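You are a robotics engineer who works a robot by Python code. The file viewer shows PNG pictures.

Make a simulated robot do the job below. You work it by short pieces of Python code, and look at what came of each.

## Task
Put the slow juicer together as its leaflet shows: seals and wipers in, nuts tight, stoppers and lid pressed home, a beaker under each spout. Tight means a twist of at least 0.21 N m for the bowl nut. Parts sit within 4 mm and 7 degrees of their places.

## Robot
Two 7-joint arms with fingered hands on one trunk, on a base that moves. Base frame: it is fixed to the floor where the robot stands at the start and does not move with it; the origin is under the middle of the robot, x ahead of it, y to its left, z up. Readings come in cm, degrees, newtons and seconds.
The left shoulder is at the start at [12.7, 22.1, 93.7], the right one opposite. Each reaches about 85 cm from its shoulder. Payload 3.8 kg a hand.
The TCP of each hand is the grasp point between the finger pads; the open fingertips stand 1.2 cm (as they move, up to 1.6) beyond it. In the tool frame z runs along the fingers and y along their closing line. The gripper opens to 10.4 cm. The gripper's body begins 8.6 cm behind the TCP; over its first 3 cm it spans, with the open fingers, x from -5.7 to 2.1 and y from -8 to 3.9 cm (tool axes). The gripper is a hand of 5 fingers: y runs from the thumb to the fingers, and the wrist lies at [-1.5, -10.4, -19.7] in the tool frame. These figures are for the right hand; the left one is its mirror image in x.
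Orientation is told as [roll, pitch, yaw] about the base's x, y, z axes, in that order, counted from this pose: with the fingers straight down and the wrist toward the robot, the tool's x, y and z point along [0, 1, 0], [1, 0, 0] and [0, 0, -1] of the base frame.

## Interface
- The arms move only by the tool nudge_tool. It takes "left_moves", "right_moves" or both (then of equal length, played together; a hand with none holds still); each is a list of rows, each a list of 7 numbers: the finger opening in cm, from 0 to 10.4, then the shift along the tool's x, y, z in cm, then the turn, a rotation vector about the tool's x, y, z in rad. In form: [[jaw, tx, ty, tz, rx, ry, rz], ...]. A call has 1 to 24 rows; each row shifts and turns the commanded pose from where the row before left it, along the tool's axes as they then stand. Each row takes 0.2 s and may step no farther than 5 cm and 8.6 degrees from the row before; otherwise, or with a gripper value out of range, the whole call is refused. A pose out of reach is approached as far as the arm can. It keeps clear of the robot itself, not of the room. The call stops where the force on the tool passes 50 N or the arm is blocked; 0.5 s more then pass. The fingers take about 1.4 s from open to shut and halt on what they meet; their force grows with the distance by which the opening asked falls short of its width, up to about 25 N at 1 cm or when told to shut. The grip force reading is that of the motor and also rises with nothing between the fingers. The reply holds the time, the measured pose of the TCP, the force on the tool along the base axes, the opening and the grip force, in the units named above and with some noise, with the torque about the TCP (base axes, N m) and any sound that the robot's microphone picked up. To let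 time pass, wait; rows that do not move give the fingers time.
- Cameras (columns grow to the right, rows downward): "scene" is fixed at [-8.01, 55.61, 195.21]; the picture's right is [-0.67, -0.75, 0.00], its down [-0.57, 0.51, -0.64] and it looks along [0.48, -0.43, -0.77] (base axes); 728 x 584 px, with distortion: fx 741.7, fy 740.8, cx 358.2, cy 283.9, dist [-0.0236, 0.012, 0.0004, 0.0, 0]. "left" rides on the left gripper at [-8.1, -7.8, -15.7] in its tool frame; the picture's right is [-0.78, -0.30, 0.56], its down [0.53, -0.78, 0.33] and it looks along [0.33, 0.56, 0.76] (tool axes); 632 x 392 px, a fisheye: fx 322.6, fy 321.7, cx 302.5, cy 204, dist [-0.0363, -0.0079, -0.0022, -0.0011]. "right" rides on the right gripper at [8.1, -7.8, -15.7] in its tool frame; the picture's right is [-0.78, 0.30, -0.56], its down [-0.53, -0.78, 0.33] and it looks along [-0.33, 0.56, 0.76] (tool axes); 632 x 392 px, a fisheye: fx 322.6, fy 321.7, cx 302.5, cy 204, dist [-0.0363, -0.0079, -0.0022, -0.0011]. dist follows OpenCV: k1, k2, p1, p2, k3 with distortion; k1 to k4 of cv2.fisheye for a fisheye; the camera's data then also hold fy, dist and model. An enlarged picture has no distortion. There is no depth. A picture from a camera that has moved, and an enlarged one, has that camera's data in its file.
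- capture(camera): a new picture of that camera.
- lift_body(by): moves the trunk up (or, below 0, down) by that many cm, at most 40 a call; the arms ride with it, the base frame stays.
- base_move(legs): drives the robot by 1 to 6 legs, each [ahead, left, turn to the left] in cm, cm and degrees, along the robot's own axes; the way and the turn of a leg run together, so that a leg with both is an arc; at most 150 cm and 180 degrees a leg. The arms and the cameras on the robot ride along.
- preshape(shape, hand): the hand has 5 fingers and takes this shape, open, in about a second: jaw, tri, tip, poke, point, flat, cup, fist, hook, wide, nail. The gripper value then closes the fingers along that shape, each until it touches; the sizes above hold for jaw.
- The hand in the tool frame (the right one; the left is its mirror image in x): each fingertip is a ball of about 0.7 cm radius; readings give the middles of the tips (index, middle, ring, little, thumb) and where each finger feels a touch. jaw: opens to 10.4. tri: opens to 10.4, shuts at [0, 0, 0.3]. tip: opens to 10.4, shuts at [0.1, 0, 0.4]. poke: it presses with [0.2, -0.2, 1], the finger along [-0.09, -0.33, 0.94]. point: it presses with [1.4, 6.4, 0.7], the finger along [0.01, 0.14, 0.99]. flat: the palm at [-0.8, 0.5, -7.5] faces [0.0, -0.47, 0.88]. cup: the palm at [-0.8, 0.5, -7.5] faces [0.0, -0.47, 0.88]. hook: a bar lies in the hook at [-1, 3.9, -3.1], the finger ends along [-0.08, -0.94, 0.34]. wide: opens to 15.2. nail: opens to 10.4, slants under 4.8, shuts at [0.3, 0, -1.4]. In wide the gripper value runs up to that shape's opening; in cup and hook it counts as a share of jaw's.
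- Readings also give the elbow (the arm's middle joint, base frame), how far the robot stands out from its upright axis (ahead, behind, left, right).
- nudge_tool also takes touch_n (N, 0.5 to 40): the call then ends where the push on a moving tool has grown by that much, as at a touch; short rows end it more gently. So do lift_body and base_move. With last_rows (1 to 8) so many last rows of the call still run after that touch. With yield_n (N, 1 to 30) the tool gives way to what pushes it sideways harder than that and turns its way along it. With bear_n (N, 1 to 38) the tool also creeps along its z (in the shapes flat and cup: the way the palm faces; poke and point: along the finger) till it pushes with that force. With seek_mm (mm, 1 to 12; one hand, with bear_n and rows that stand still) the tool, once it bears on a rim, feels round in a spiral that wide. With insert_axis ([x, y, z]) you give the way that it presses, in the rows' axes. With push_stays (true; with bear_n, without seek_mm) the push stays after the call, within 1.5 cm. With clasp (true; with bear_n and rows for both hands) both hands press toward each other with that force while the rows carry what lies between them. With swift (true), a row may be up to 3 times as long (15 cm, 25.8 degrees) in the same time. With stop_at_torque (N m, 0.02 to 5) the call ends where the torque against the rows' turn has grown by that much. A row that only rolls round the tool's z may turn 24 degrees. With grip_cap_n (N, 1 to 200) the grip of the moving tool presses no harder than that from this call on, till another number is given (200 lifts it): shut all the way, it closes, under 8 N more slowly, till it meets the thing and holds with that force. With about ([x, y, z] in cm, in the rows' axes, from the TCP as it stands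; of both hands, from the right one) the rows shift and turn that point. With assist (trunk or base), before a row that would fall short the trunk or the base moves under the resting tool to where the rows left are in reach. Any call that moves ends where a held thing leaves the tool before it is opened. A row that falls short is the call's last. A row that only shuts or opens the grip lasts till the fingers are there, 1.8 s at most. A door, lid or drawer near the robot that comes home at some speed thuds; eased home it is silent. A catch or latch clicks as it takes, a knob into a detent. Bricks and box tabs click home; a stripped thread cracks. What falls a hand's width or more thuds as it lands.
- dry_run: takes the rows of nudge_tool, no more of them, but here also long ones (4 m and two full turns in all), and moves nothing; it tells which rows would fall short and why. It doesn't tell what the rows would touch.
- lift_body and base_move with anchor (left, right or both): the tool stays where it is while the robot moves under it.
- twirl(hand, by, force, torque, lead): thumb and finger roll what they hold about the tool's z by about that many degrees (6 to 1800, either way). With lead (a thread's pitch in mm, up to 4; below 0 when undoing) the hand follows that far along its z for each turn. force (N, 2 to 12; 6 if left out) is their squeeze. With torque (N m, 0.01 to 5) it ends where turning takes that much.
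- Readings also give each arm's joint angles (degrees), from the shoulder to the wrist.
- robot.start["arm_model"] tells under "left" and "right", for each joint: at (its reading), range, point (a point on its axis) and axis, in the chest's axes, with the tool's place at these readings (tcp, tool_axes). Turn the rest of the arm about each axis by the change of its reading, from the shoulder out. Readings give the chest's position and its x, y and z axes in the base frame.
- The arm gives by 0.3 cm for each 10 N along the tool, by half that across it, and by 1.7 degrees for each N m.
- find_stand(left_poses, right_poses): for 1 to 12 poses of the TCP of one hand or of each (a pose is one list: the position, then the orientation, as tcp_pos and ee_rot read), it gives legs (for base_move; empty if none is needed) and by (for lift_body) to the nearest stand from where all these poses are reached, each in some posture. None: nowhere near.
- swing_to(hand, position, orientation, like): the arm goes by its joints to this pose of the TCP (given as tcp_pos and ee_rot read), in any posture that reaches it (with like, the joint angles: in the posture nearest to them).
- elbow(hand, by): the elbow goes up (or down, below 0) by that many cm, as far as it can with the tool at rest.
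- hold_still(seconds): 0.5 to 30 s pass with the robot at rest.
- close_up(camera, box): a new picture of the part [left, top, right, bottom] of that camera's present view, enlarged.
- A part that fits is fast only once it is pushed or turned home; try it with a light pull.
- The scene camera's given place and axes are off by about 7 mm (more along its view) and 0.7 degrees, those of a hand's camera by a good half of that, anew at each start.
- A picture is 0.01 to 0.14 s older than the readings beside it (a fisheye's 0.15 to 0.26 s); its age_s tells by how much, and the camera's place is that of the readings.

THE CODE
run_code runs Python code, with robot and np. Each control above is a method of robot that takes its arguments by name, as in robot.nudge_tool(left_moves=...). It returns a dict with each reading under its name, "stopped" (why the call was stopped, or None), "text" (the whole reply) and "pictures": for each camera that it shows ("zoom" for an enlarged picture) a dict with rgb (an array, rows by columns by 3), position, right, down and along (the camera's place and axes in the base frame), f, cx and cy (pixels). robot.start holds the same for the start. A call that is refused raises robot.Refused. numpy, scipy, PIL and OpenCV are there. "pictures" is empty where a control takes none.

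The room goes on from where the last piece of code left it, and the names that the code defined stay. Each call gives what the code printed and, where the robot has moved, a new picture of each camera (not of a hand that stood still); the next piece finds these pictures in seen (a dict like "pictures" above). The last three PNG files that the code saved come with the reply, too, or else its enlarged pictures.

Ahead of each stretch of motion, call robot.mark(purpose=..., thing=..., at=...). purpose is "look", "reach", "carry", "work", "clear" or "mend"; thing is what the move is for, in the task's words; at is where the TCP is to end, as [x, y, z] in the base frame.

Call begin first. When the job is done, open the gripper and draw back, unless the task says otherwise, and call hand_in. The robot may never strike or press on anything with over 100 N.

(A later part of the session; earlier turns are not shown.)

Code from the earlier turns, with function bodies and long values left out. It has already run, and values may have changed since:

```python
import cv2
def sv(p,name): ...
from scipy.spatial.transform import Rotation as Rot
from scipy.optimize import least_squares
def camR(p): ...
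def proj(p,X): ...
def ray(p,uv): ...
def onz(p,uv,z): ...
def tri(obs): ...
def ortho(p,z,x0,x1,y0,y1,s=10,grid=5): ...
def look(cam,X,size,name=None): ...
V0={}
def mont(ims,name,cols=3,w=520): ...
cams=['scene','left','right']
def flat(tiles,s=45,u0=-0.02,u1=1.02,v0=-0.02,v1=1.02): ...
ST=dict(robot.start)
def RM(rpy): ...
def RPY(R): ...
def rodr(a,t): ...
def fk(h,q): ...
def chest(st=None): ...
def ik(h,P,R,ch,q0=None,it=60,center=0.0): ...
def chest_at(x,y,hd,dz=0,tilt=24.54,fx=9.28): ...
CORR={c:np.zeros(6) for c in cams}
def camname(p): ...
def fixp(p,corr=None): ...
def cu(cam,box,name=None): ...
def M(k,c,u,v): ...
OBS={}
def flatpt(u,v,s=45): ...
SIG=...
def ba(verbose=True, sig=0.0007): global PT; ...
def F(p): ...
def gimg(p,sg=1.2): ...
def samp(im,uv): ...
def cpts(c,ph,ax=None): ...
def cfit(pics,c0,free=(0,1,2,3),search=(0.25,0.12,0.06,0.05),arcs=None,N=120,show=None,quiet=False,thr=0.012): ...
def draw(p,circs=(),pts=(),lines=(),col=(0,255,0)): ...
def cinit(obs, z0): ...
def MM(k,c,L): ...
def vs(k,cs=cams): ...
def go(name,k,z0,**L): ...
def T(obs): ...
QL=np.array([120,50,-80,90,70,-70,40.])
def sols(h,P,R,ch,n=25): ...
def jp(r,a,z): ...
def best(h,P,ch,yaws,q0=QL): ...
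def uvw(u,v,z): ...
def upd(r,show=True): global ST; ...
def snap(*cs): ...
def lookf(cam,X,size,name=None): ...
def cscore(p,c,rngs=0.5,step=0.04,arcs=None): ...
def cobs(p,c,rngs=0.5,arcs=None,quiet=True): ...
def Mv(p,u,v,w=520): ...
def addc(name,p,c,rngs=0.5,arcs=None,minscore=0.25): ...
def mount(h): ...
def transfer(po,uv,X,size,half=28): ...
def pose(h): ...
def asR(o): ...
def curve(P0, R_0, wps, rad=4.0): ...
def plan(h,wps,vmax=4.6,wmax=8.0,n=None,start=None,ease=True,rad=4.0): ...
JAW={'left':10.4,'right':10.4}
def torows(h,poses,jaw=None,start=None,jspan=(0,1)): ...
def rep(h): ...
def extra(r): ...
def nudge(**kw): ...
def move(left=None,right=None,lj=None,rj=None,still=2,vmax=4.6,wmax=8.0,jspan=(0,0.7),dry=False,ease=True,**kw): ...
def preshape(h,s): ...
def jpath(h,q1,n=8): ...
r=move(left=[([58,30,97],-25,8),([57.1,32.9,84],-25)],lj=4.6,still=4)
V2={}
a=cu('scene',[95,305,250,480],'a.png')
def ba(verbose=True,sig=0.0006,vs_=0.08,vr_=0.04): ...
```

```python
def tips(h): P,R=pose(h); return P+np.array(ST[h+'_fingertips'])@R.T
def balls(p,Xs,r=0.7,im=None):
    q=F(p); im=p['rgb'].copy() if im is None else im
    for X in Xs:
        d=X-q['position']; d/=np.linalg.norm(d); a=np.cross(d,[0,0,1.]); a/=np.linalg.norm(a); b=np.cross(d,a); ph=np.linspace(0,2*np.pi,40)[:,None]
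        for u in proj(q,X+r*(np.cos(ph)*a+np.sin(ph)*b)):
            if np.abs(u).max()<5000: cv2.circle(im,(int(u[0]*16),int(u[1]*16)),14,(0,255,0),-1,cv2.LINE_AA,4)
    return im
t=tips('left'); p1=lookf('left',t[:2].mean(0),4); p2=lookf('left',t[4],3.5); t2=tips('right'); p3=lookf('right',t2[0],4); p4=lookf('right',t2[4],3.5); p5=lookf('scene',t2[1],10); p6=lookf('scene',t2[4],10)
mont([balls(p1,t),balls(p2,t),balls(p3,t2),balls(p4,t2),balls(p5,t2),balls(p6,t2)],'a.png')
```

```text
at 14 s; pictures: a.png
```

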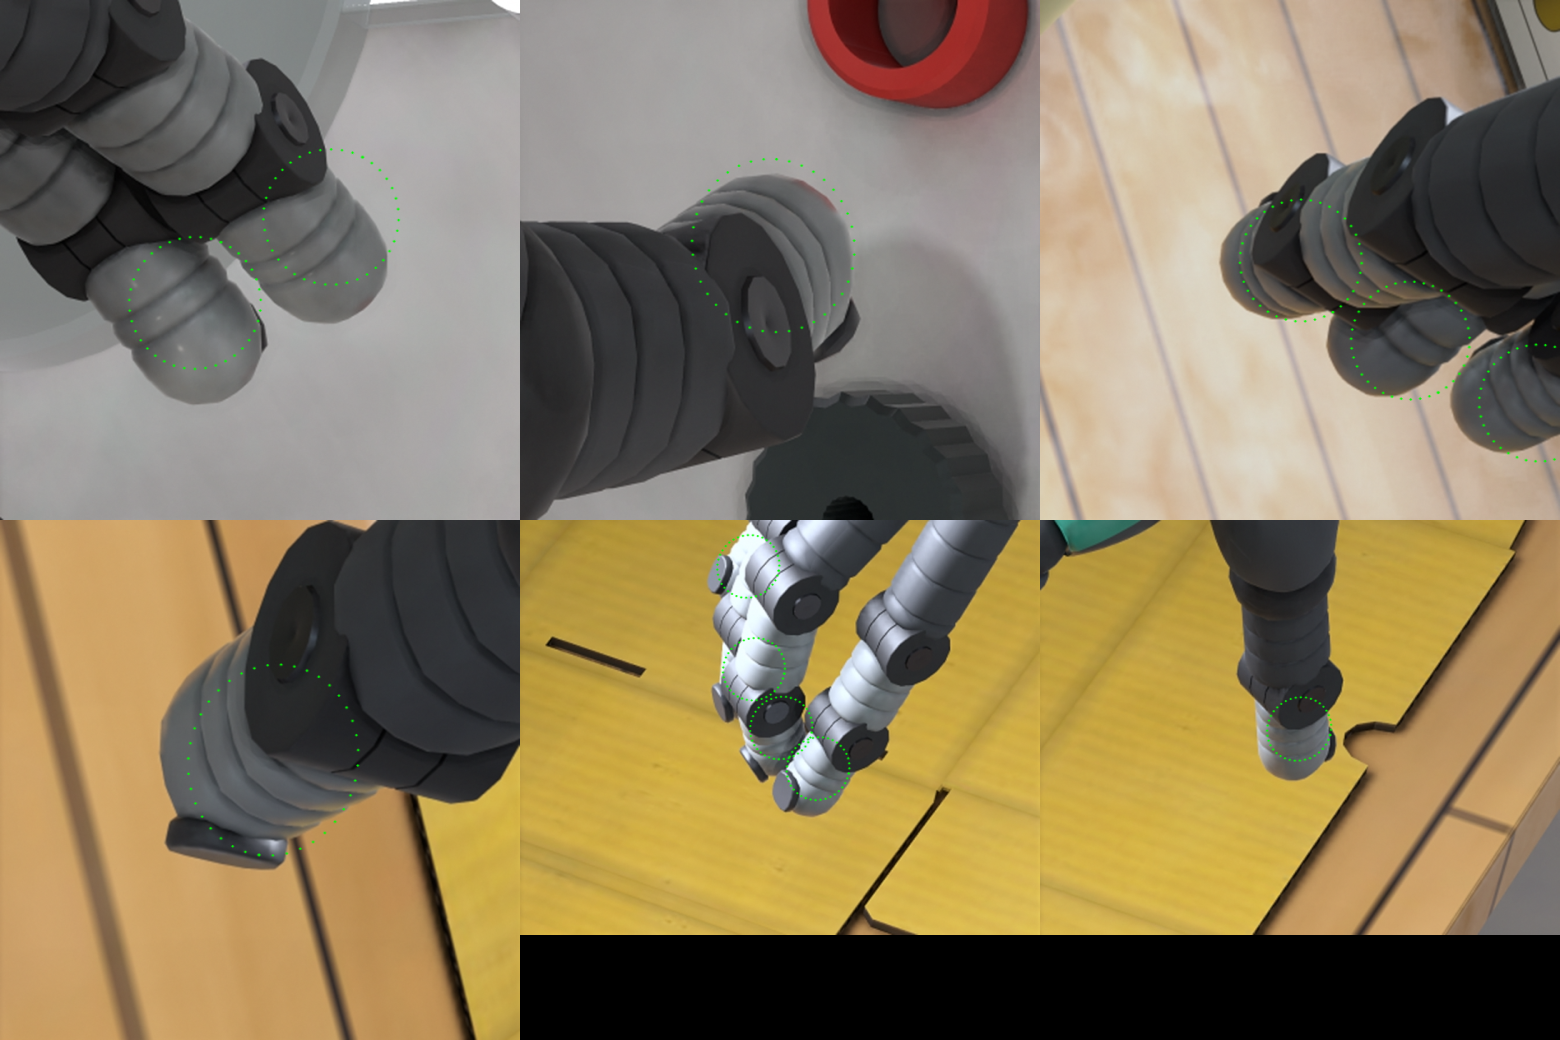

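```python
robot.mark(purpose='reach',thing='shaft seal',at=[57.6,33.3,77.5])
r=move(left=[([57.6,33.3,81],-25,1.5),([57.6,33.3,77.5],-25)],lj=4.0,vmax=1.5,still=3,touch_n=2.5)
print(ST['left_fingertips'])
snap('left'); sv(balls(lookf('left',[57.6,33.3,77.3],5),tips('left')),'a.png')
```

```text
t 17.1 stopped: stopped in row 8 (left hand): the force on the tool changed by as much as was asked; the commanded pose now lies on the row's line, as far along as the tool got
   | left_mean force: [1.56, -0.54, 3.99]
   | left_touch: [-, -, -, -, [-0.39, -3.17, 1.13]]
   | right_mean force: [-0.02, -0.35, 0.01]
   | left joints allow a turn about the tool's z of: [150.0, -180.0]
   | stopped in row 8 (left hand): the force on the tool changed by as much as was asked; the commanded pose now lies on the row's line, as far along as the tool got
left P [57.87 33.17 77.68] rpy [0.0, 0.2, -25.2] F [-0.3, 0.5, 2.2] T [0.02, 0.06, -0.03] open 4.0 grip 0.1 {'left_touch': [None, None, None, None, [-0.39, -3.17, 1.13]]} q [ 98 103 -99 103 110 -43 -37]
[[-0.84, 2.72, 0.37], [0.92, 2.72, 0.4], [2.58, -0.72, -5.57], [3.6, -0.82, -6.04], [-0.03, -2.84, 0.28]]
at 17 s; pictures: scene, left, a.png
```

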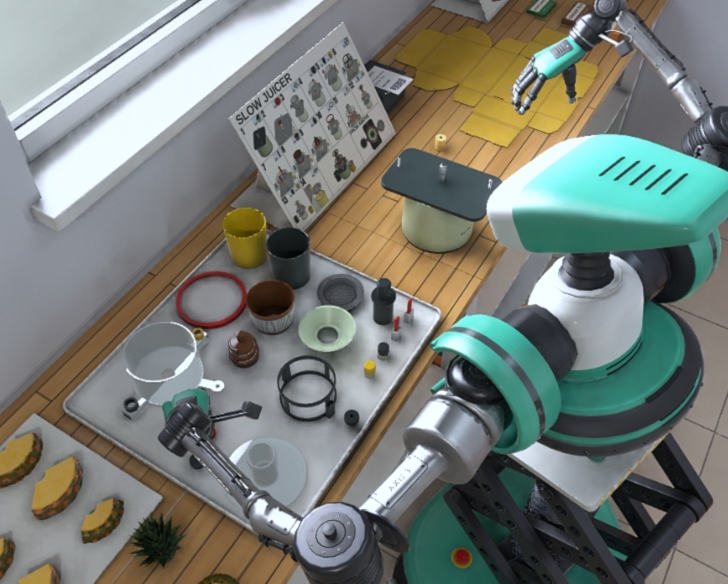

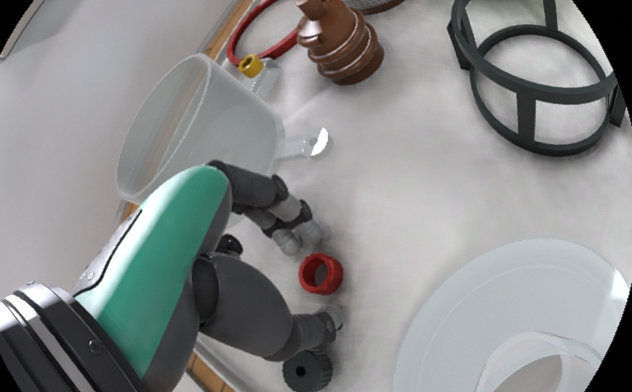

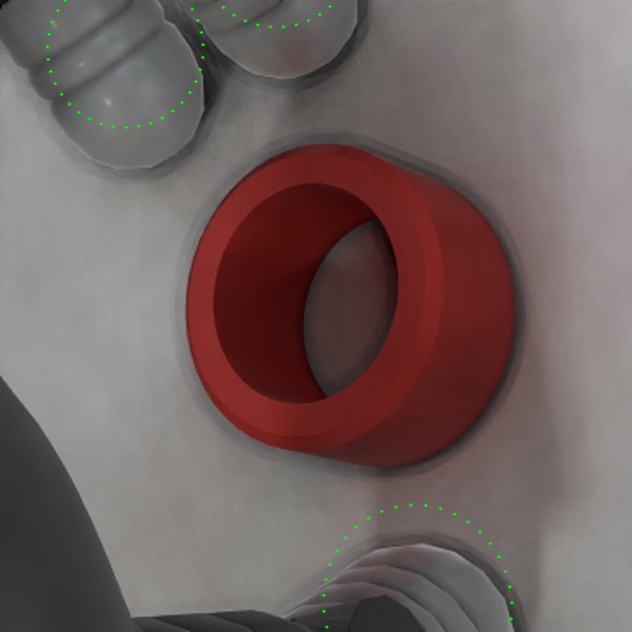

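```python
p7=lookf('left',[57.6,33.3,77.3],5); t3=tips('left')
GCP=[(*Mv(p1,325,262),t[0]),(*Mv(p1,199,341),t[1]),(*Mv(p2,777,250),t[4]),(p7,(132,95),t3[1]),(p7,(284,5),t3[0]),(p7,(420,635),t3[4]),
     (*Mv(p3,1278,262),t2[0]),(*Mv(p3,1382,341),t2[1]),(*Mv(p3,1504,398),t2[2]),(*Mv(p4,243,750),t2[4]),(*Mv(p5,812,789),t2[0]),(*Mv(p6,1292,748),t2[4])]
OBS['seal'].append((p7,(306,293)))
def ba(verbose=True,sig=0.0006,vs_=0.08,vr_=0.04,gs=0.1):
    rows=[]; views={}
    keys=[k for k in OBS if len(OBS[k])>=2]
    allo=[(j,p,uv) for j,k in enumerate(keys) for p,uv in OBS[k]]; m=len(allo); allo+=[(-1,g[0],g[1]) for g in GCP]; GX=np.array([g[2] for g in GCP]); GS=np.array([g[3] if len(g)>3 else gs for g in GCP])
    for j,p,uv in allo:
        Rc=camR(p); d=ray(p,uv)[0]; dc=np.linalg.solve(Rc.T,d); U,_,Vt=np.linalg.svd(Rc)
        vk=(p['cam'],)+tuple(np.round(np.array(p['position'])/1.5).astype(int)) if p['cam']!='scene' else ('scene',)
        rows.append((j,cams.index(p['cam']),np.array(p['position']),U@Vt,dc/np.linalg.norm(dc),views.setdefault(vk,len(views))))
    J=np.array([r[0] for r in rows])[:m]; Cc=np.array([r[1] for r in rows]); O=np.array([r[2] for r in rows]); RC=np.array([r[3] for r in rows]); DC=np.array([r[4] for r in rows]); VI=np.array([r[5] for r in rows]); n=len(keys); nv=len(views)
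    sg=np.where(Cc==0,sig*0.5,sig*1.3)[:m]; vsig=np.tile(np.r_[np.radians([vr_]*3),[vs_]*3],nv); S=np.concatenate([SIG[c] for c in cams]+[vsig])
    def res(y,full=False):
        x=y*S; v=x[18:].reshape(nv,6); x=x[:18].reshape(3,6); xx=x[Cc]+v[VI]*(Cc>0)[:,None]; Rs=Rot.from_rotvec(xx[:,:3]).as_matrix()
        d=np.einsum('nij,nj->ni',Rs,DC); d=np.einsum('ni,nij->nj',d,RC); oo=O+np.einsum('ni,nij->nj',xx[:,3:],RC)
        Ma=np.eye(3)-d[:,:,None]*d[:,None,:]; Mx=Ma[:m]; o=oo[:m]; w=np.ones(m)
        for it in range(2):
            A=np.zeros((n,3,3)); b=np.zeros((n,3)); np.add.at(A,J,Mx*w[:,None,None]); np.add.at(b,J,np.einsum('nij,nj->ni',Mx,o)*w[:,None])
            X=np.linalg.solve(A+1e-9*np.eye(3),b[...,None])[...,0]; dist=np.linalg.norm(X[J]-o,axis=1); s=np.hypot(dist*sg,0.015); w=1/s**2
        e=np.einsum('nij,nj->ni',Mx,X[J]-o); eg=np.einsum('nij,nj->ni',Ma[m:],GX-oo[m:])
        if full: return X,np.linalg.norm(e,axis=1),v,eg
        return np.r_[(e/s[:,None]).ravel(),(eg/GS[:,None]).ravel(),y]
    y0=np.r_[np.concatenate([CORR[c] for c in cams]),np.zeros(6*nv)]/S
    r=least_squares(res,y0,loss='soft_l1',f_scale=2.0,max_nfev=30)
    sd=(np.sqrt(np.diag(np.linalg.inv(r.jac.T@r.jac)))*S)[:18].reshape(3,6); x=r.x*S
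    for i,c in enumerate(cams):
        CORR[c]=x[6*i:6*i+6].copy(); print(c,np.degrees(CORR[c][:3]),CORR[c][3:],'+-',np.degrees(sd[i,:3]),sd[i,3:])
    X,e,v,eg=res(r.x,True); PT.update({k:X[j] for j,k in enumerate(keys)})
    if verbose:
        for j,k in enumerate(keys):
            if verbose is True and not k.startswith('leaf') or (verbose is not True and k in verbose): print(k,X[j],e[J==j])
        print({k[0][0]+str(i):np.round(v[i,3:],2).tolist() for k,i in views.items() if k[0]!='scene'})
        print('gcp',np.linalg.norm(eg,axis=1))
    print('median miss %.3f'%np.median(e))
ba(['seal','nut2','shaft','farstud','nearstud','nut1'])
P,R=pose('left'); print('seal in tool',R.T@(PT['seal']-P), mount('left')[0])
```

```text
scene [ 0.01 -0.11  0.24] [0.04 0.11 0.21] +- [0.09 0.09 0.05] [0.25 0.22 0.14]
left [ 0.19 -0.47  0.36] [-0.26 -0.63  0.15] +- [0.09 0.1  0.06] [0.08 0.08 0.11]
right [ 0.34 -0.34  0.15] [ 0.25 -0.07 -0.39] +- [0.11 0.09 0.05] [0.08 0.09 0.1 ]
nut1 [42.67 12.36 78.38] [0.04 0.05 0.03 0.01]
seal [57.7  32.99 77.69] [0.02 0.03 0.08 0.   0.01]
farstud [ 75.86 -30.71  92.45] [0.03 0.03 0.03 0.03 0.02]
nearstud [ 58.38 -39.9   92.4 ] [0.03 0.01 0.03 0.01]
shaft [ 66.42 -33.94  94.67] [0.   0.01 0.01 0.01]
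nut2 [54.1  37.64 78.28] [0. 0.]
{'l1': [-0.01, 0.07, 0.01], 'r2': [0.01, 0.01, 0.06], 'l3': [0.03, -0.12, -0.02], 'l4': [0.01, -0.05, -0.01], 'l5': [-0.06, 0.03, 0.03], 'r6': [0.08, -0.1, -0.08], 'r7': [-0.06, 0.07, -0.01]}
gcp [0.1  0.01 0.26 0.09 0.17 0.03 0.02 0.04 0.12 0.03 0.02 0.05]
median miss 0.019
seal in tool [-0.23 -0.08 -0.01] [ -8.01  -7.87 -15.65]
at 17 s; pictures: 296_zoom.png
```

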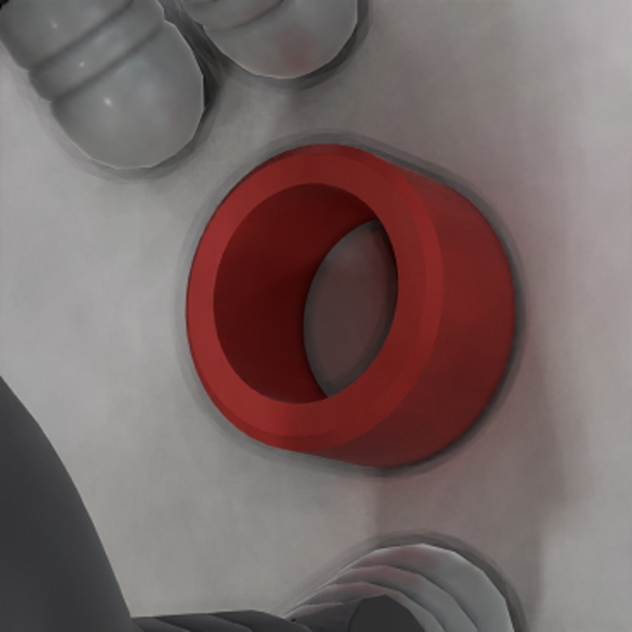

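```python
SIG={'scene':np.r_[np.radians([0.55]*3),0.5,0.5,0.8],'left':np.r_[np.radians([0.4]*3),0.35,0.35,0.45],'right':np.r_[np.radians([0.4]*3),0.35,0.35,0.45]}
robot.mark(purpose='reach',thing='shaft seal',at=[57.7,33.0,77.8])
r=nudge(left_moves=[[3.4,-0.15,-0.05,-0.08,0,0,0],[0,0,0,0,0,0,0],[0,0,0,0,0,0,0]],grip_cap_n=14)
print(ST['left_fingertips'])
```

```text
t 18.6 stopped: None
   | left_mean force: [0.19, 0.2, -0.2]
   | right_mean force: [-0.16, -0.1, 0.17]
   | left joints allow a turn about the tool's z of: [150.0, -180.0]
left P [57.8  33.34 77.76] rpy [0.0, 0.2, -25.2] F [0.2, 0.3, 0.6] T [0.01, 0.0, -0.03] open 2.34 grip 0.1 {} q [ 98 104 -99 103 110 -43 -37]
[[-0.93, 2.21, 0.39], [0.87, 1.02, 0.46], [2.58, -0.72, -5.57], [3.56, -0.84, -6.18], [0.05, -2.16, 0.32]]
at 19 s; pictures: scene, left
```

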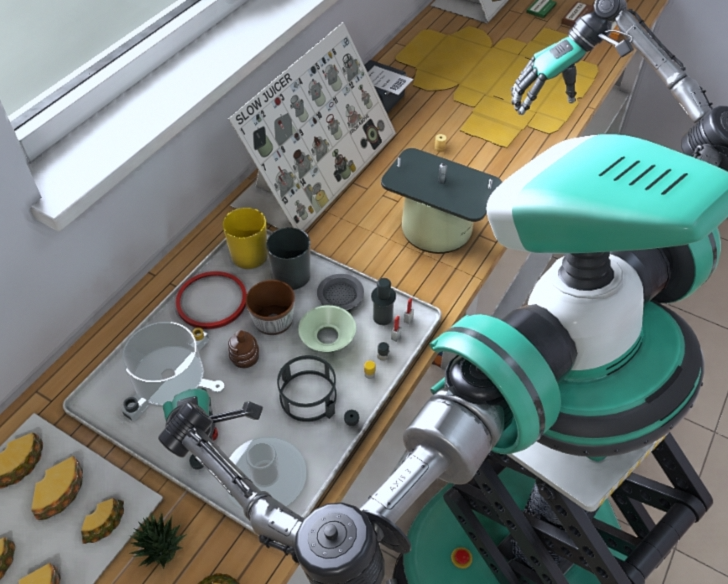

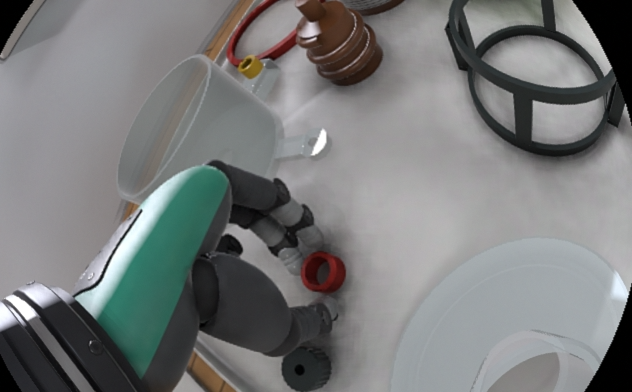

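```python
r=nudge(left_moves=[[0,0,0,0,0,0,0]]*3); print(ST['left_fingertips'])
snap('left'); sv(balls(lookf('left',[57.6,33.3,77.3],6),tips('left')),'a.png')
```

```text
t 20.0 stopped: None
   | left_mean force: [-0.09, 0.12, 0.08]
   | left_touch: [[-0.94, 1.36, 0.37], -, -, -, [-0.21, -0.71, 0.23]]
   | right_mean force: [-0.13, 0.1, -0.13]
   | left joints allow a turn about the tool's z of: [150.0, -180.0]
left P [57.8  33.34 77.77] rpy [0.0, 0.2, -25.2] F [0.0, 0.9, 0.7] T [0.0, -0.01, 0.02] open 0.99 grip 6.7 {'left_touch': [[-0.94, 1.36, 0.37], None, None, None, [-0.21, -0.71, 0.23]]} q [ 98 104 -99 103 110 -43 -37]
[[-0.86, 1.8, 0.41], [0.98, -0.25, 0.14], [2.56, -0.69, -5.8], [3.54, -0.76, -6.41], [-0.03, -1.26, 0.21]]
at 20 s; pictures: scene, left, a.png
```

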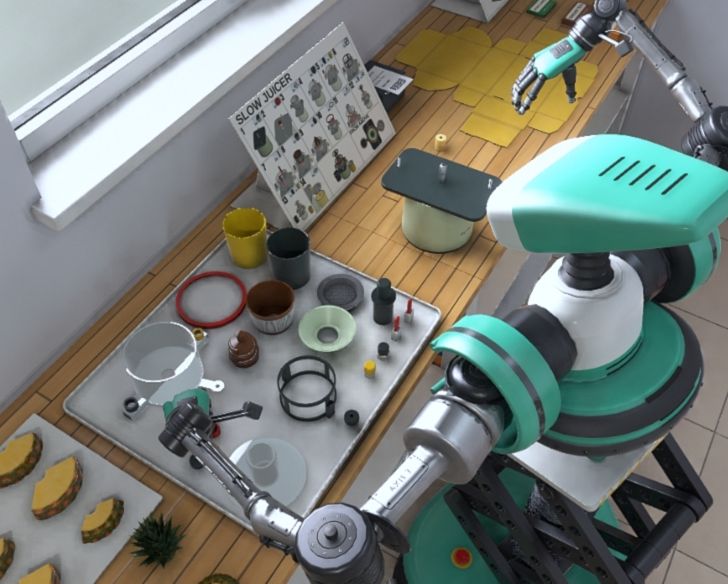

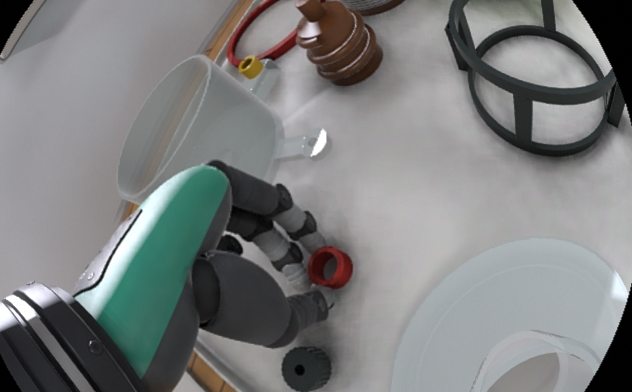

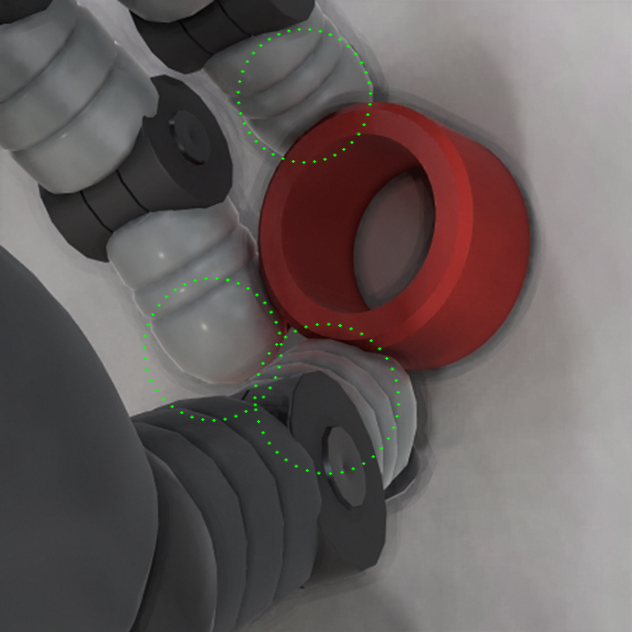

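```python
robot.mark(purpose='mend',thing='shaft seal',at=[57.6,32.5,80.3])
r=nudge(left_moves=[[4.5,0,0,0,0,0,0],[4.5,-0.4,0,-1.3,0,0,0],[4.5,-0.4,0,-1.3,0,0,0]])
preshape('left','tip'); upd(robot.hold_still(seconds=0.5)); rep('left')
snap('left'); p=lookf('left',[57.4,32.2,77.7],5)
c,s=cobs(p,[57.4,32.2,77.69,0.87],1.2); print(c,s); sv(draw(p,[c]),'a.png'); SEAL=c
```

```text
t 22.2 stopped: None
   | left joints allow a turn about the tool's z of: [150.0, -180.0]
left P [57.41 32.54 80.45] rpy [0.1, 0.2, -25.2] F [-0.3, 0.9, -0.1] T [0.02, 0.01, 0.01] open 4.37 grip 0.0 {} q [ 98 106 -95 106 108 -46 -34]
t 23.1 stopped: None
9.03 [[-0.22, 5.81, 0.19], [0.9, -0.38, -4.25], [2.4, -0.75, -5.64], [3.59, -0.78, -6.19], [-0.01, -5.86, 0.22]]
t 23.7 stopped: None
left P [57.43 32.55 80.42] rpy [0.0, 0.2, -25.2] F [0.0, -0.3, 0.2] T [-0.04, -0.04, 0.0] open 9.72 grip 0.0 {} q [ 98 106 -95 106 108 -46 -34]
[57.23 32.07 77.69  0.87] 0.6193696
at 24 s; pictures: scene, left, a.png
```

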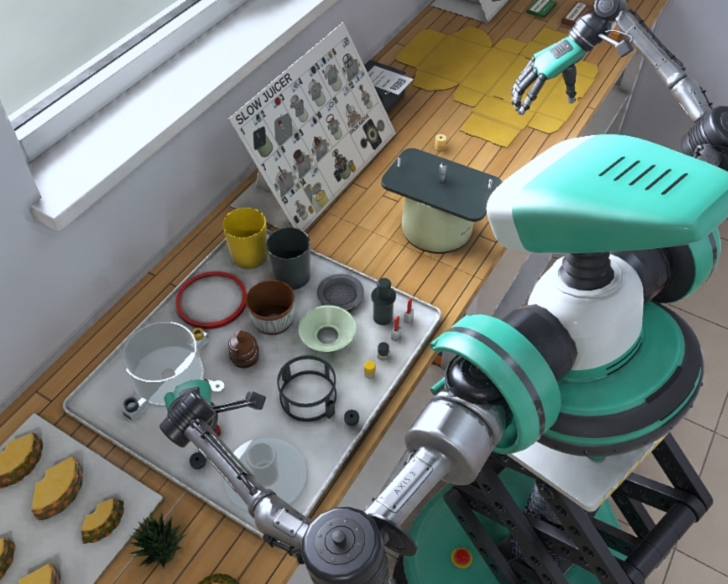

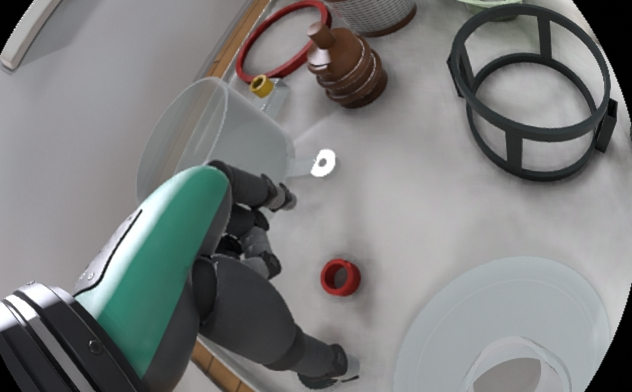

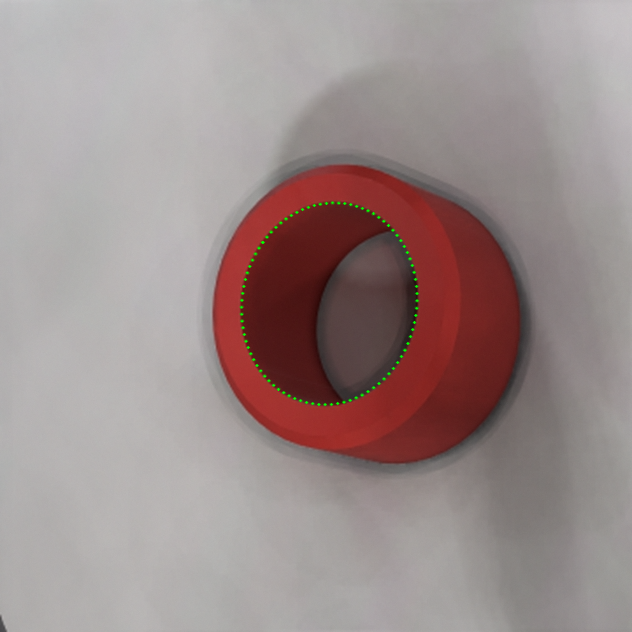

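```python
robot.mark(purpose='reach',thing='shaft seal',at=[57.27,32.16,77.8])
R=RM([0,0,-25.2]); tgt=np.r_[SEAL[:2],77.8]+R[:,0]*0.1
ps=[(tgt+[0,0,z],R) for z in [2.6,2.5,2.3,1.9,1.3,0.7,0.25,0.0,0,0]]
rows=torows('left',ps,3.6,jspan=(0,0.5)); r=nudge(left_moves=rows); print(ST['left_fingertips'],tgt)
snap('left'); p=lookf('left',SEAL[:3],6); c,s=cobs(p,SEAL,0.4); P,R=pose('left'); print('in tool',R.T@(c[:3]-P)); sv(balls(p,tips('left'),0.65),'a.png')
```

```text
t 27.0 stopped: None
   | left_mean force: [0.43, -0.07, -0.24]
   | right_mean force: [0.05, -0.34, -0.27]
   | left joints allow a turn about the tool's z of: [150.0, -180.0]
left P [57.17 32.06 77.86] rpy [0.0, 0.2, -25.2] F [0.2, -0.2, 1.0] T [-0.03, -0.04, -0.01] open 3.63 grip 0.0 {} q [ 96 105 -98 106 108 -42 -35]
[[-0.11, 2.43, 0.36], [0.93, -0.38, -4.71], [2.42, -0.69, -5.53], [3.59, -0.78, -6.19], [0.02, -2.43, 0.26]] [57.27 32.16 77.8 ]
in tool [0.13 0.03 0.17]
at 27 s; pictures: scene, left, a.png
```

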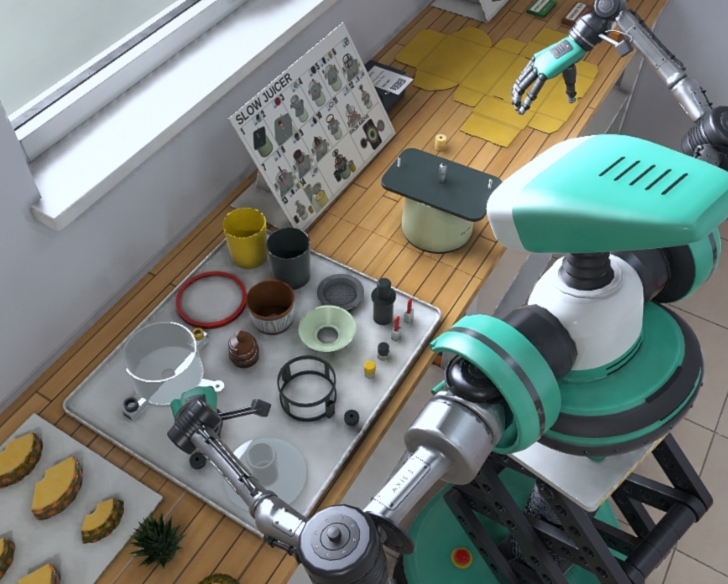

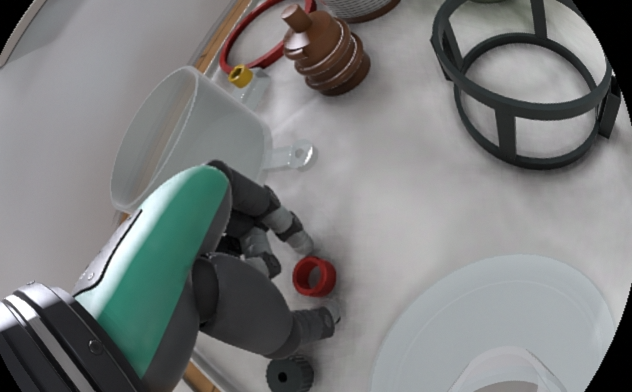

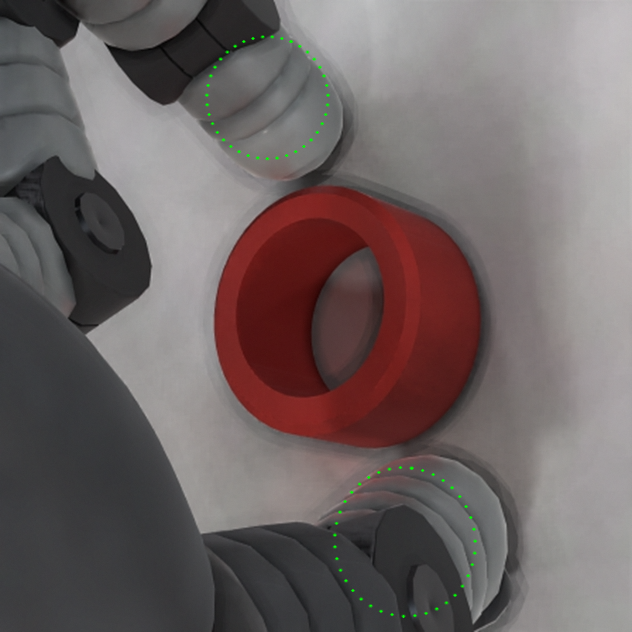

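```python
r=nudge(left_moves=[[3.2,0.1,0,0,0,0,0],[0,0,0,0,0,0,0],[0,0,0,0,0,0,0],[0,0,0,0,0,0,0]],grip_cap_n=14); print(ST['left_fingertips'])
snap('left'); p=lookf('left',SEAL[:3],6); sv(balls(p,tips('left'),0.65),'a.png')
```

```text
t 29.1 stopped: None
   | left_mean force: [-0.45, 0.04, -0.03]
   | left_touch: [[0.0, 1.23, 0.35], -, -, -, [-0.07, -1.23, 0.32]]
   | right_mean force: [0.1, 0.2, -0.17]
   | left joints allow a turn about the tool's z of: [150.0, -180.0]
left P [57.19 32.1  77.81] rpy [0.0, 0.2, -25.2] F [0.1, -0.2, 0.0] T [0.03, 0.0, 0.01] open 1.88 grip 14.3 {'left_touch': [[0.0, 1.23, 0.35], None, None, None, [-0.07, -1.23, 0.32]]} q [ 96 104 -98 106 109 -42 -35]
[[0.01, 1.61, 0.36], [0.81, -0.25, -5.61], [2.4, -0.69, -6.3], [3.6, -0.67, -6.94], [-0.05, -1.73, 0.29]]
at 29 s; pictures: scene, left, a.png
```

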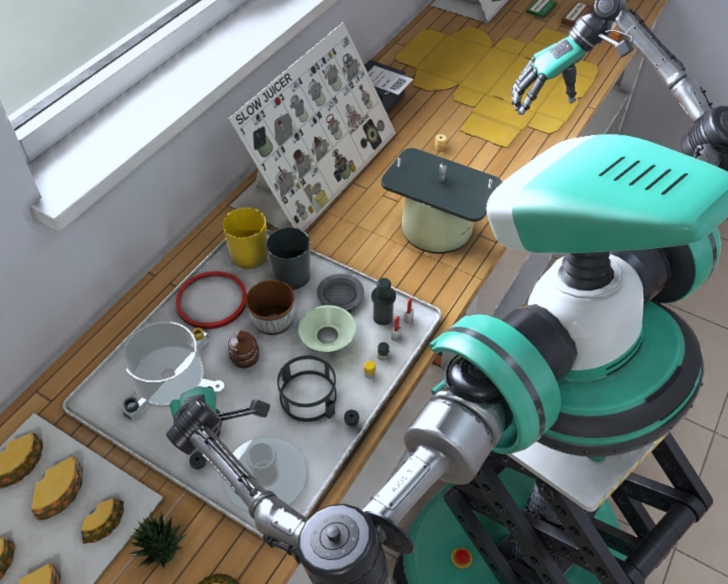

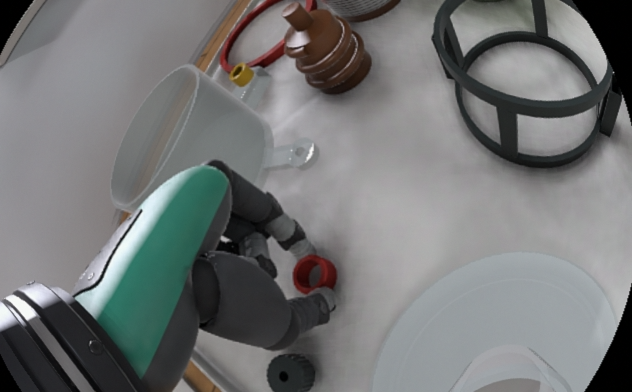

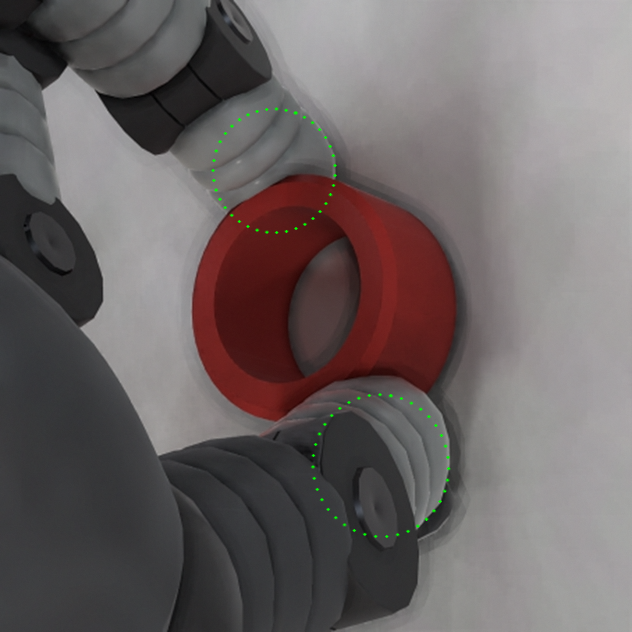

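```python
JAW['left']=0
w=[([57.2,32.1,96],-27,7),([66.4,-33.9,104],-55,5),([66.4,-33.9,97.6],-55)]
move(left=w,dry=True)
robot.mark(purpose='carry',thing='shaft seal',at=[66.4,-33.9,97.6])
r=move(left=w,vmax=4.2,still=4); print(ST['left_fingertips'])
snap(); P,R=pose('left')
pl_=lookf('left',P+[0,0,-2],8); pr_=lookf('right',P+[0,0,-2],8); ps_=lookf('scene',P+[0,0,-2],8)
mont([draw(p,pts=[PT['shaft'],P]) for p in (pl_,pr_,ps_)],'a.png')
```

```text
23 rows; every row is in reach
left fingertips at the last pose, as now bent (base frame): [[67.3, -35.1, 97.5], [66.8, -33.0, 103.5], [67.9, -31.8, 104.2], [68.9, -31.1, 104.8], [65.4, -32.4, 97.6]]
t 34.3 stopped: None
   | left_touch: [[-0.01, 1.26, 0.4], -, -, -, [-0.02, -1.1, 0.3]]
   | left joints allow a turn about the tool's z of: [60.0, -80.0]
left P [ 66.31 -33.66  97.76] rpy [0.0, -0.3, -54.9] F [0.1, -0.5, 0.0] T [-0.04, -0.01, 0.03] open 1.99 grip 14.0 {'left_touch': [[-0.01, 1.26, 0.4], None, None, None, [-0.02, -1.1, 0.3]]} q [112   4 -81  77  83 -66  21]
[[0.01, 1.61, 0.36], [0.78, -0.29, -5.94], [2.5, -0.51, -6.51], [3.76, -0.59, -6.96], [-0.01, -1.61, 0.21]]
at 34 s; pictures: scene, left, a.png
```

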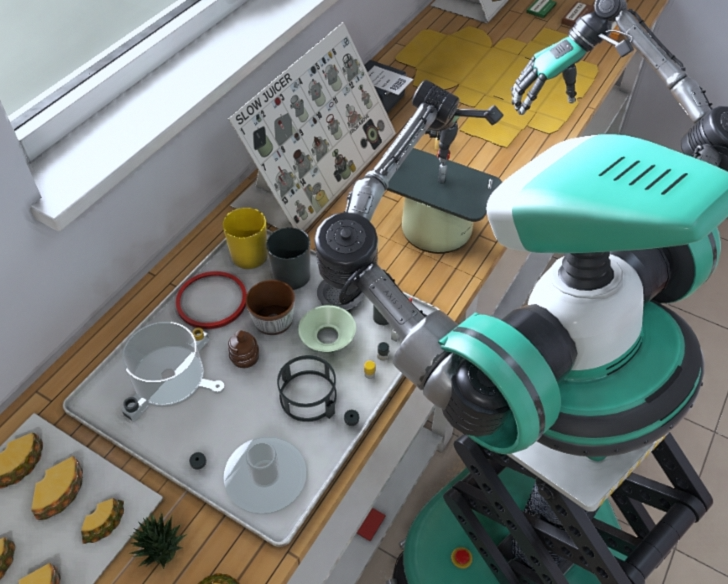

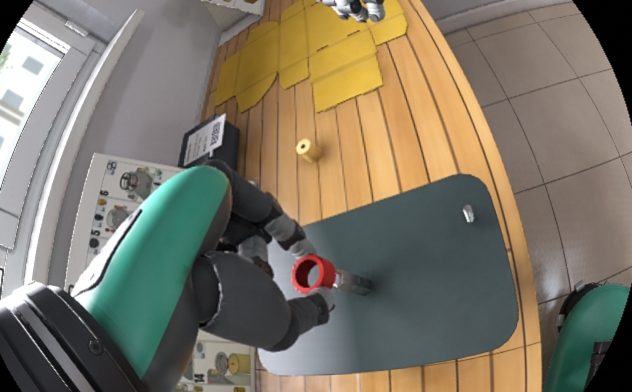

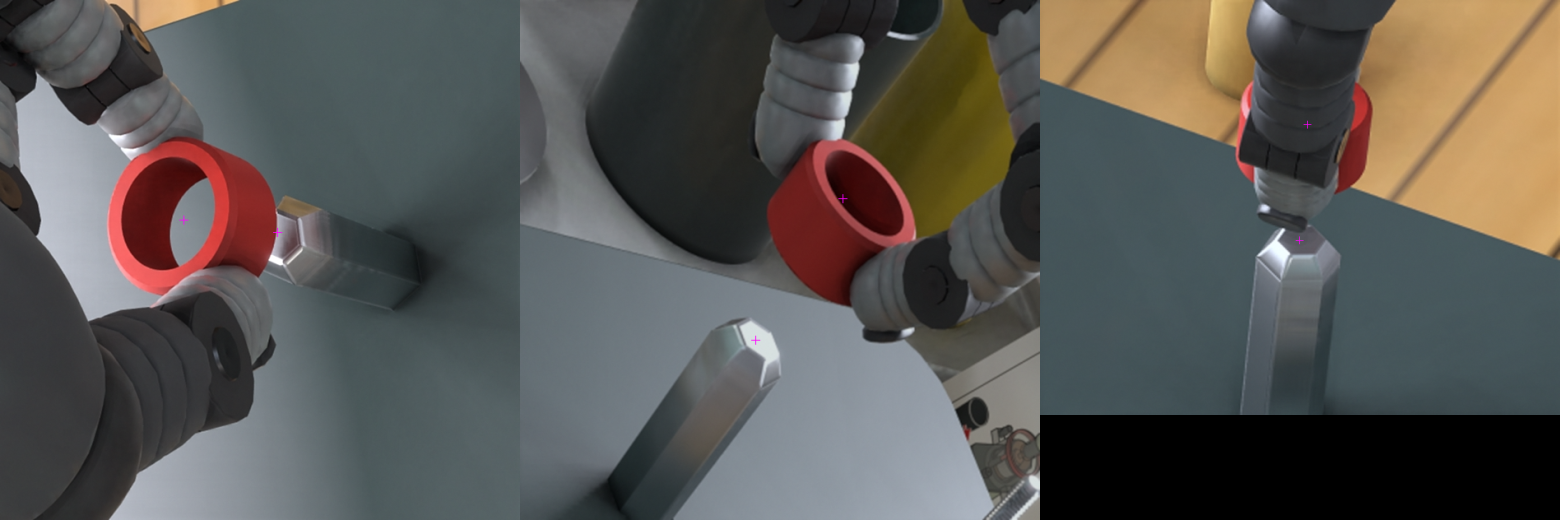

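```python
def ci(L,z0): return cinit([(p,[Mv(p,*u)[1] for u in us]) for p,us in L],z0)
c=ci([(pl_,[(122,215),(175,157),(214,205),(162,269)]),(pr_,[(826,170),(842,151),(903,215),(887,235)])],97.8); print(c)
c=cfit([pl_,pr_],np.r_[c,0,0],free=(0,1,2,3,4,5),search=(0.08,0.05,0.04)); print(np.degrees(c[4:]),'tool',R.T@(c[:3]-P))
pn=lookf('left',PT['nearstud'],3); psp=lookf('left',PT['spacer'],6)
mont([draw(pl_,[c]),draw(pr_,[c]),draw(pn,pts=[PT['nearstud']]),draw(psp,pts=[PT['spacer']])],'a.png',cols=4,w=400)
print(mount('left')[0])
```

```text
[ 66.52 -33.72  98.07   0.86]
  circle [ 66.57 -33.7   98.07   0.87   0.02   0.01] inl 0.90 164
[1.17 0.75] tool [ 0.19  0.18 -0.31]
[ -8.04  -7.72 -15.61]
at 34 s; pictures: a.png
```

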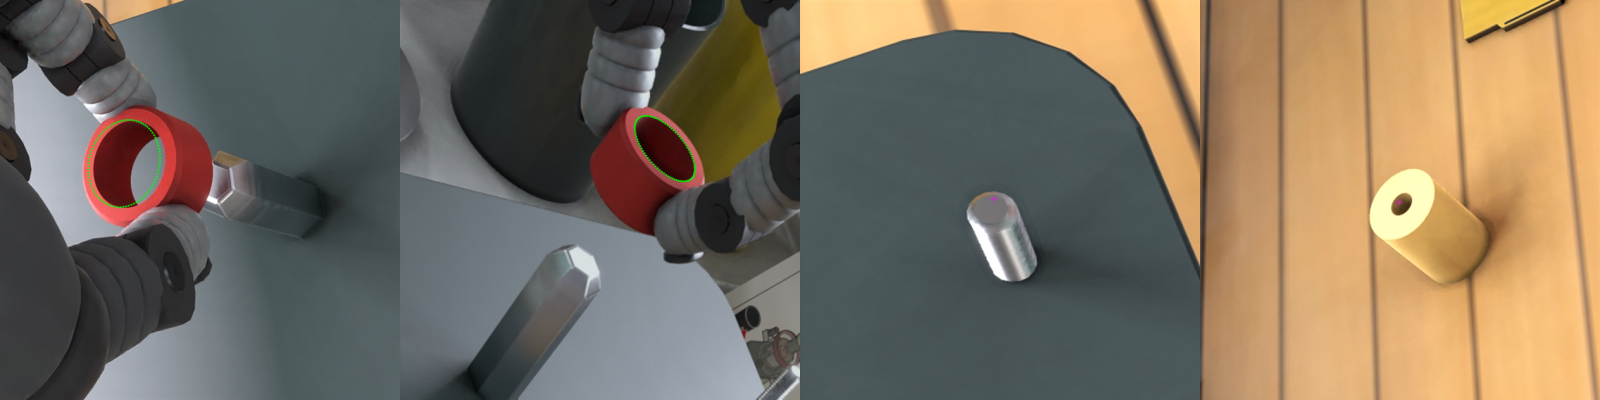

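```python
OBS['nearstud'].append(Mv(pn,990,212,400)); OBS['spacer'].append(Mv(psp,1401,204,400)); OBS['shaft'].append(Mv(pl_,281,238))
OBS['_held1']=[(p,proj(F(p),c[:3])[0]) for p in (pl_,pr_)]
ba(['shaft','nearstud','farstud','_held1'])
d=PT['shaft']-PT['_held1']; print(d,R.T@(PT['_held1']-P))
tg=P+[d[0],d[1],0]
robot.mark(purpose='carry',thing='shaft seal',at=[tg[0],tg[1],91.3])
r=move(left=[(tg+[0,0,-0.7],None,0.3),(np.r_[tg[:2],91.0],None)],vmax=0.6,still=3,touch_n=4); print(ST['left_fingertips'])
snap(); P,R=pose('left')
ps3=[lookf(c_,P+[0,0,0],7) for c_ in ('left','right','scene')]
mont([draw(p,pts=[PT['shaft']]) for p in ps3],'a.png')
```

```text
scene [-0.02 -0.14  0.26] [0.15 0.01 0.28] +- [0.09 0.1  0.05] [0.27 0.24 0.14]
left [ 0.14 -0.52  0.39] [-0.25 -0.71  0.07] +- [0.09 0.09 0.06] [0.06 0.07 0.1 ]
right [ 0.38 -0.4   0.18] [ 0.29 -0.04 -0.4 ] +- [0.12 0.09 0.05] [0.08 0.09 0.1 ]
farstud [ 75.84 -30.7   92.46] [0.03 0.02 0.03 0.02 0.02]
nearstud [ 58.38 -39.85  92.4 ] [0.05 0.03 0.03 0.02 0.02]
shaft [ 66.38 -33.94  94.67] [0.02 0.02 0.02 0.05 0.03]
_held1 [ 66.55 -33.79  98.09] [0.03 0.06]
{'l1': [-0.0, 0.09, 0.01], 'r2': [0.0, 0.02, 0.08], 'l3': [0.03, -0.09, -0.04], 'l4': [-0.0, -0.02, -0.01], 'l5': [-0.04, 0.06, 0.05], 'r6': [0.07, -0.08, -0.07], 'r7': [-0.06, 0.06, -0.02], 'l8': [0.0, -0.07, -0.01]}
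gcp [0.1  0.01 0.26 0.08 0.16 0.03 0.04 0.03 0.1  0.04 0.04 0.06]
median miss 0.022
[-0.18 -0.14 -3.42] [ 0.12  0.25 -0.33]
t 38.0 stopped: None
   | left_mean force: [2.06, -0.26, 2.29]
   | left_touch: [[0.02, 1.29, 0.48], [0.66, 0.18, -3.3], -, -, [0.03, -1.11, 0.3]]
   | right_mean force: [-0.22, 0.22, 0.19]
   | left joints allow a turn about the tool's z of: [70.0, -90.0]
left P [ 66.3  -33.88  91.26] rpy [-0.1, -0.2, -54.9] F [2.5, -0.3, 2.3] T [0.02, 0.06, -0.03] open 1.99 grip 14.0 {'left_touch': [[0.02, 1.29, 0.48], [0.66, 0.18, -3.3], None, None, [0.03, -1.11, 0.3]]} q [107   5 -86  80  78 -60  24]
[[0.01, 1.61, 0.36], [0.78, -0.29, -5.94], [2.47, -0.43, -6.5], [3.76, -0.59, -6.96], [-0.01, -1.61, 0.21]]
at 38 s; pictures: scene, left, a.png
```

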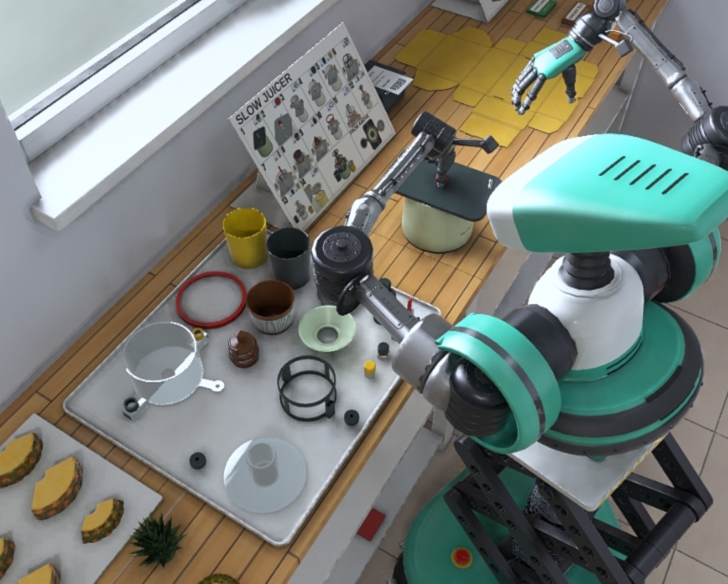

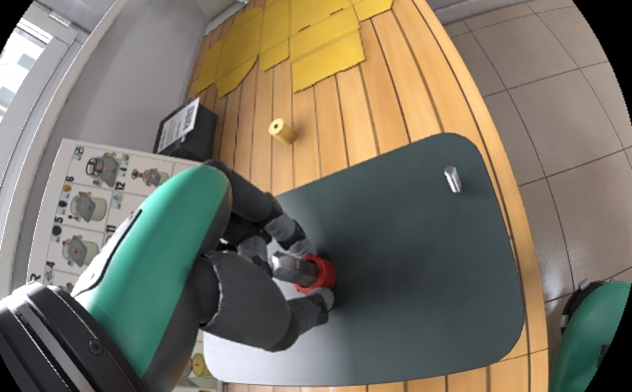

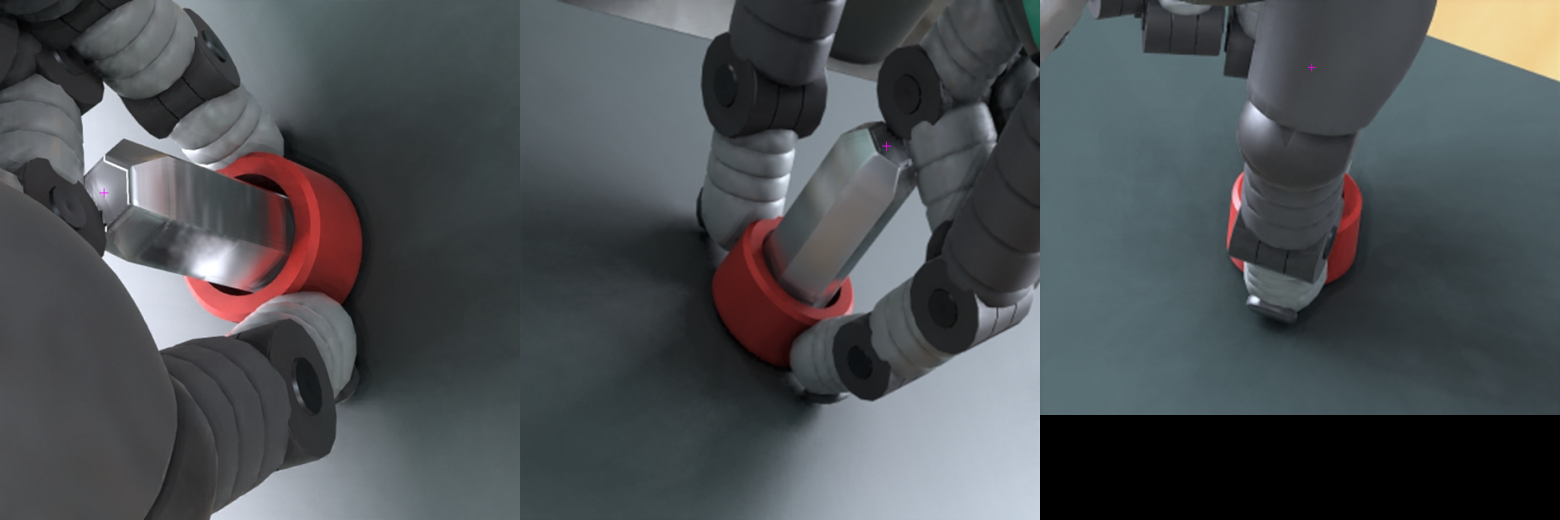

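```python
pb=lookf('scene',[72.9,31.9,80],26)
B=cobs(pb,[72.9,31.9,84.85,6.6],0.8,quiet=False)[0]
cc=cfit([pb],B,free=(0,1,3),search=(0.05,0.04))
ear=PT['ear2']; print(ear, np.degrees(np.arctan2(*(ear-B[:3])[1::-1])), np.linalg.norm((ear-B[:3])[:2]))
for k in ('nearstud','farstud'): d=PT[k]-PT['shaft']; print(k,np.degrees(np.arctan2(d[1],d[0])),np.linalg.norm(d[:2]))
sv(draw(pb,[B,[B[0],B[1],77.0,1.32]],[ear,PT['ysock2']]),'b.png')
for y in (-30,-40,-50,-60):
    print(y,ik('left',[72.9,31.9,83],RM([0,0,y]),chest(),QL,center=1)[1:3],ik('left',[66.4,-33.9,106],RM([0,0,y+4]),chest(),QL,center=1)[1:3])
robot.mark(purpose='clear',thing='shaft seal',at=[66,-30,103])
r=nudge(left_moves=[[3.4,0.1,0,-0.1,0,0,0],[3.6,0,0,-0.3,0,0,0],[3.8,0,0,-1.5,0,0,0],[4.5,0,0,-2.6,0,0,0],[5.5,0,-0.8,-3,0,0,0],[6.5,0,-1.8,-2.6,0,0,0],[7,0,-1.2,-1.2,0,0,0]])
preshape('left','wide')
snap(); ps3=[lookf(c_,[66.38,-33.94,91],6) for c_ in ('left','right','scene')]
c=cfit([p for p in ps3],[66.4,-33.94,91.35,1.13],search=(0.15,0.08,0.04)); mont([draw(p,[c]) for p in ps3],'a.png')
```

```text
circle [72.96 31.67 84.85  6.6 ] inl 0.87 113
  circle [72.96 31.68 84.85  6.61] inl 0.97 113
[64.46 26.25 77.31] -147.4957457932141 10.077200257081257
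nearstud -143.48916096189646 9.946211462717656
farstud 18.874705213492867 10.005630939931718
-30 (np.float64(1.720904201131213e-14), np.float64(52.55717512371555)) (np.float64(0.0012538474058956034), np.float64(19.588888572532852))
-40 (np.float64(2.0794722767707188e-14), np.float64(46.99206788681549)) (np.float64(0.000798498673256794), np.float64(21.51639520944457))
-50 (np.float64(1.8083220791732467e-14), np.float64(43.73165649624977)) (np.float64(0.0005350413885655054), np.float64(22.67819410609851))
-60 (np.float64(1.8287918577508875e-14), np.float64(36.26811906619022)) (np.float64(0.00046831213690821585), np.float64(23.01782309936531))
t 39.9 stopped: None
   | left joints allow a turn about the tool's z of: [80.0, -100.0]
left P [ 64.07 -30.82 102.41] rpy [0.0, -0.3, -54.9] F [0.2, -0.1, 0.0] T [0.02, 0.05, -0.01] open 6.81 grip 0.1 {} q [116  10 -78  84  87 -70  24]
t 40.8 stopped: None
14.93 [[-0.59, 8.18, -1.38], [1.12, 7.69, -1.0], [2.9, 7.77, -1.29], [4.65, 7.05, -3.0], [0.14, -8.24, -1.43]]
  circle [ 66.36 -33.96  91.4    1.23] inl 0.90 278
at 41 s; pictures: scene, left, b.png, a.png
```

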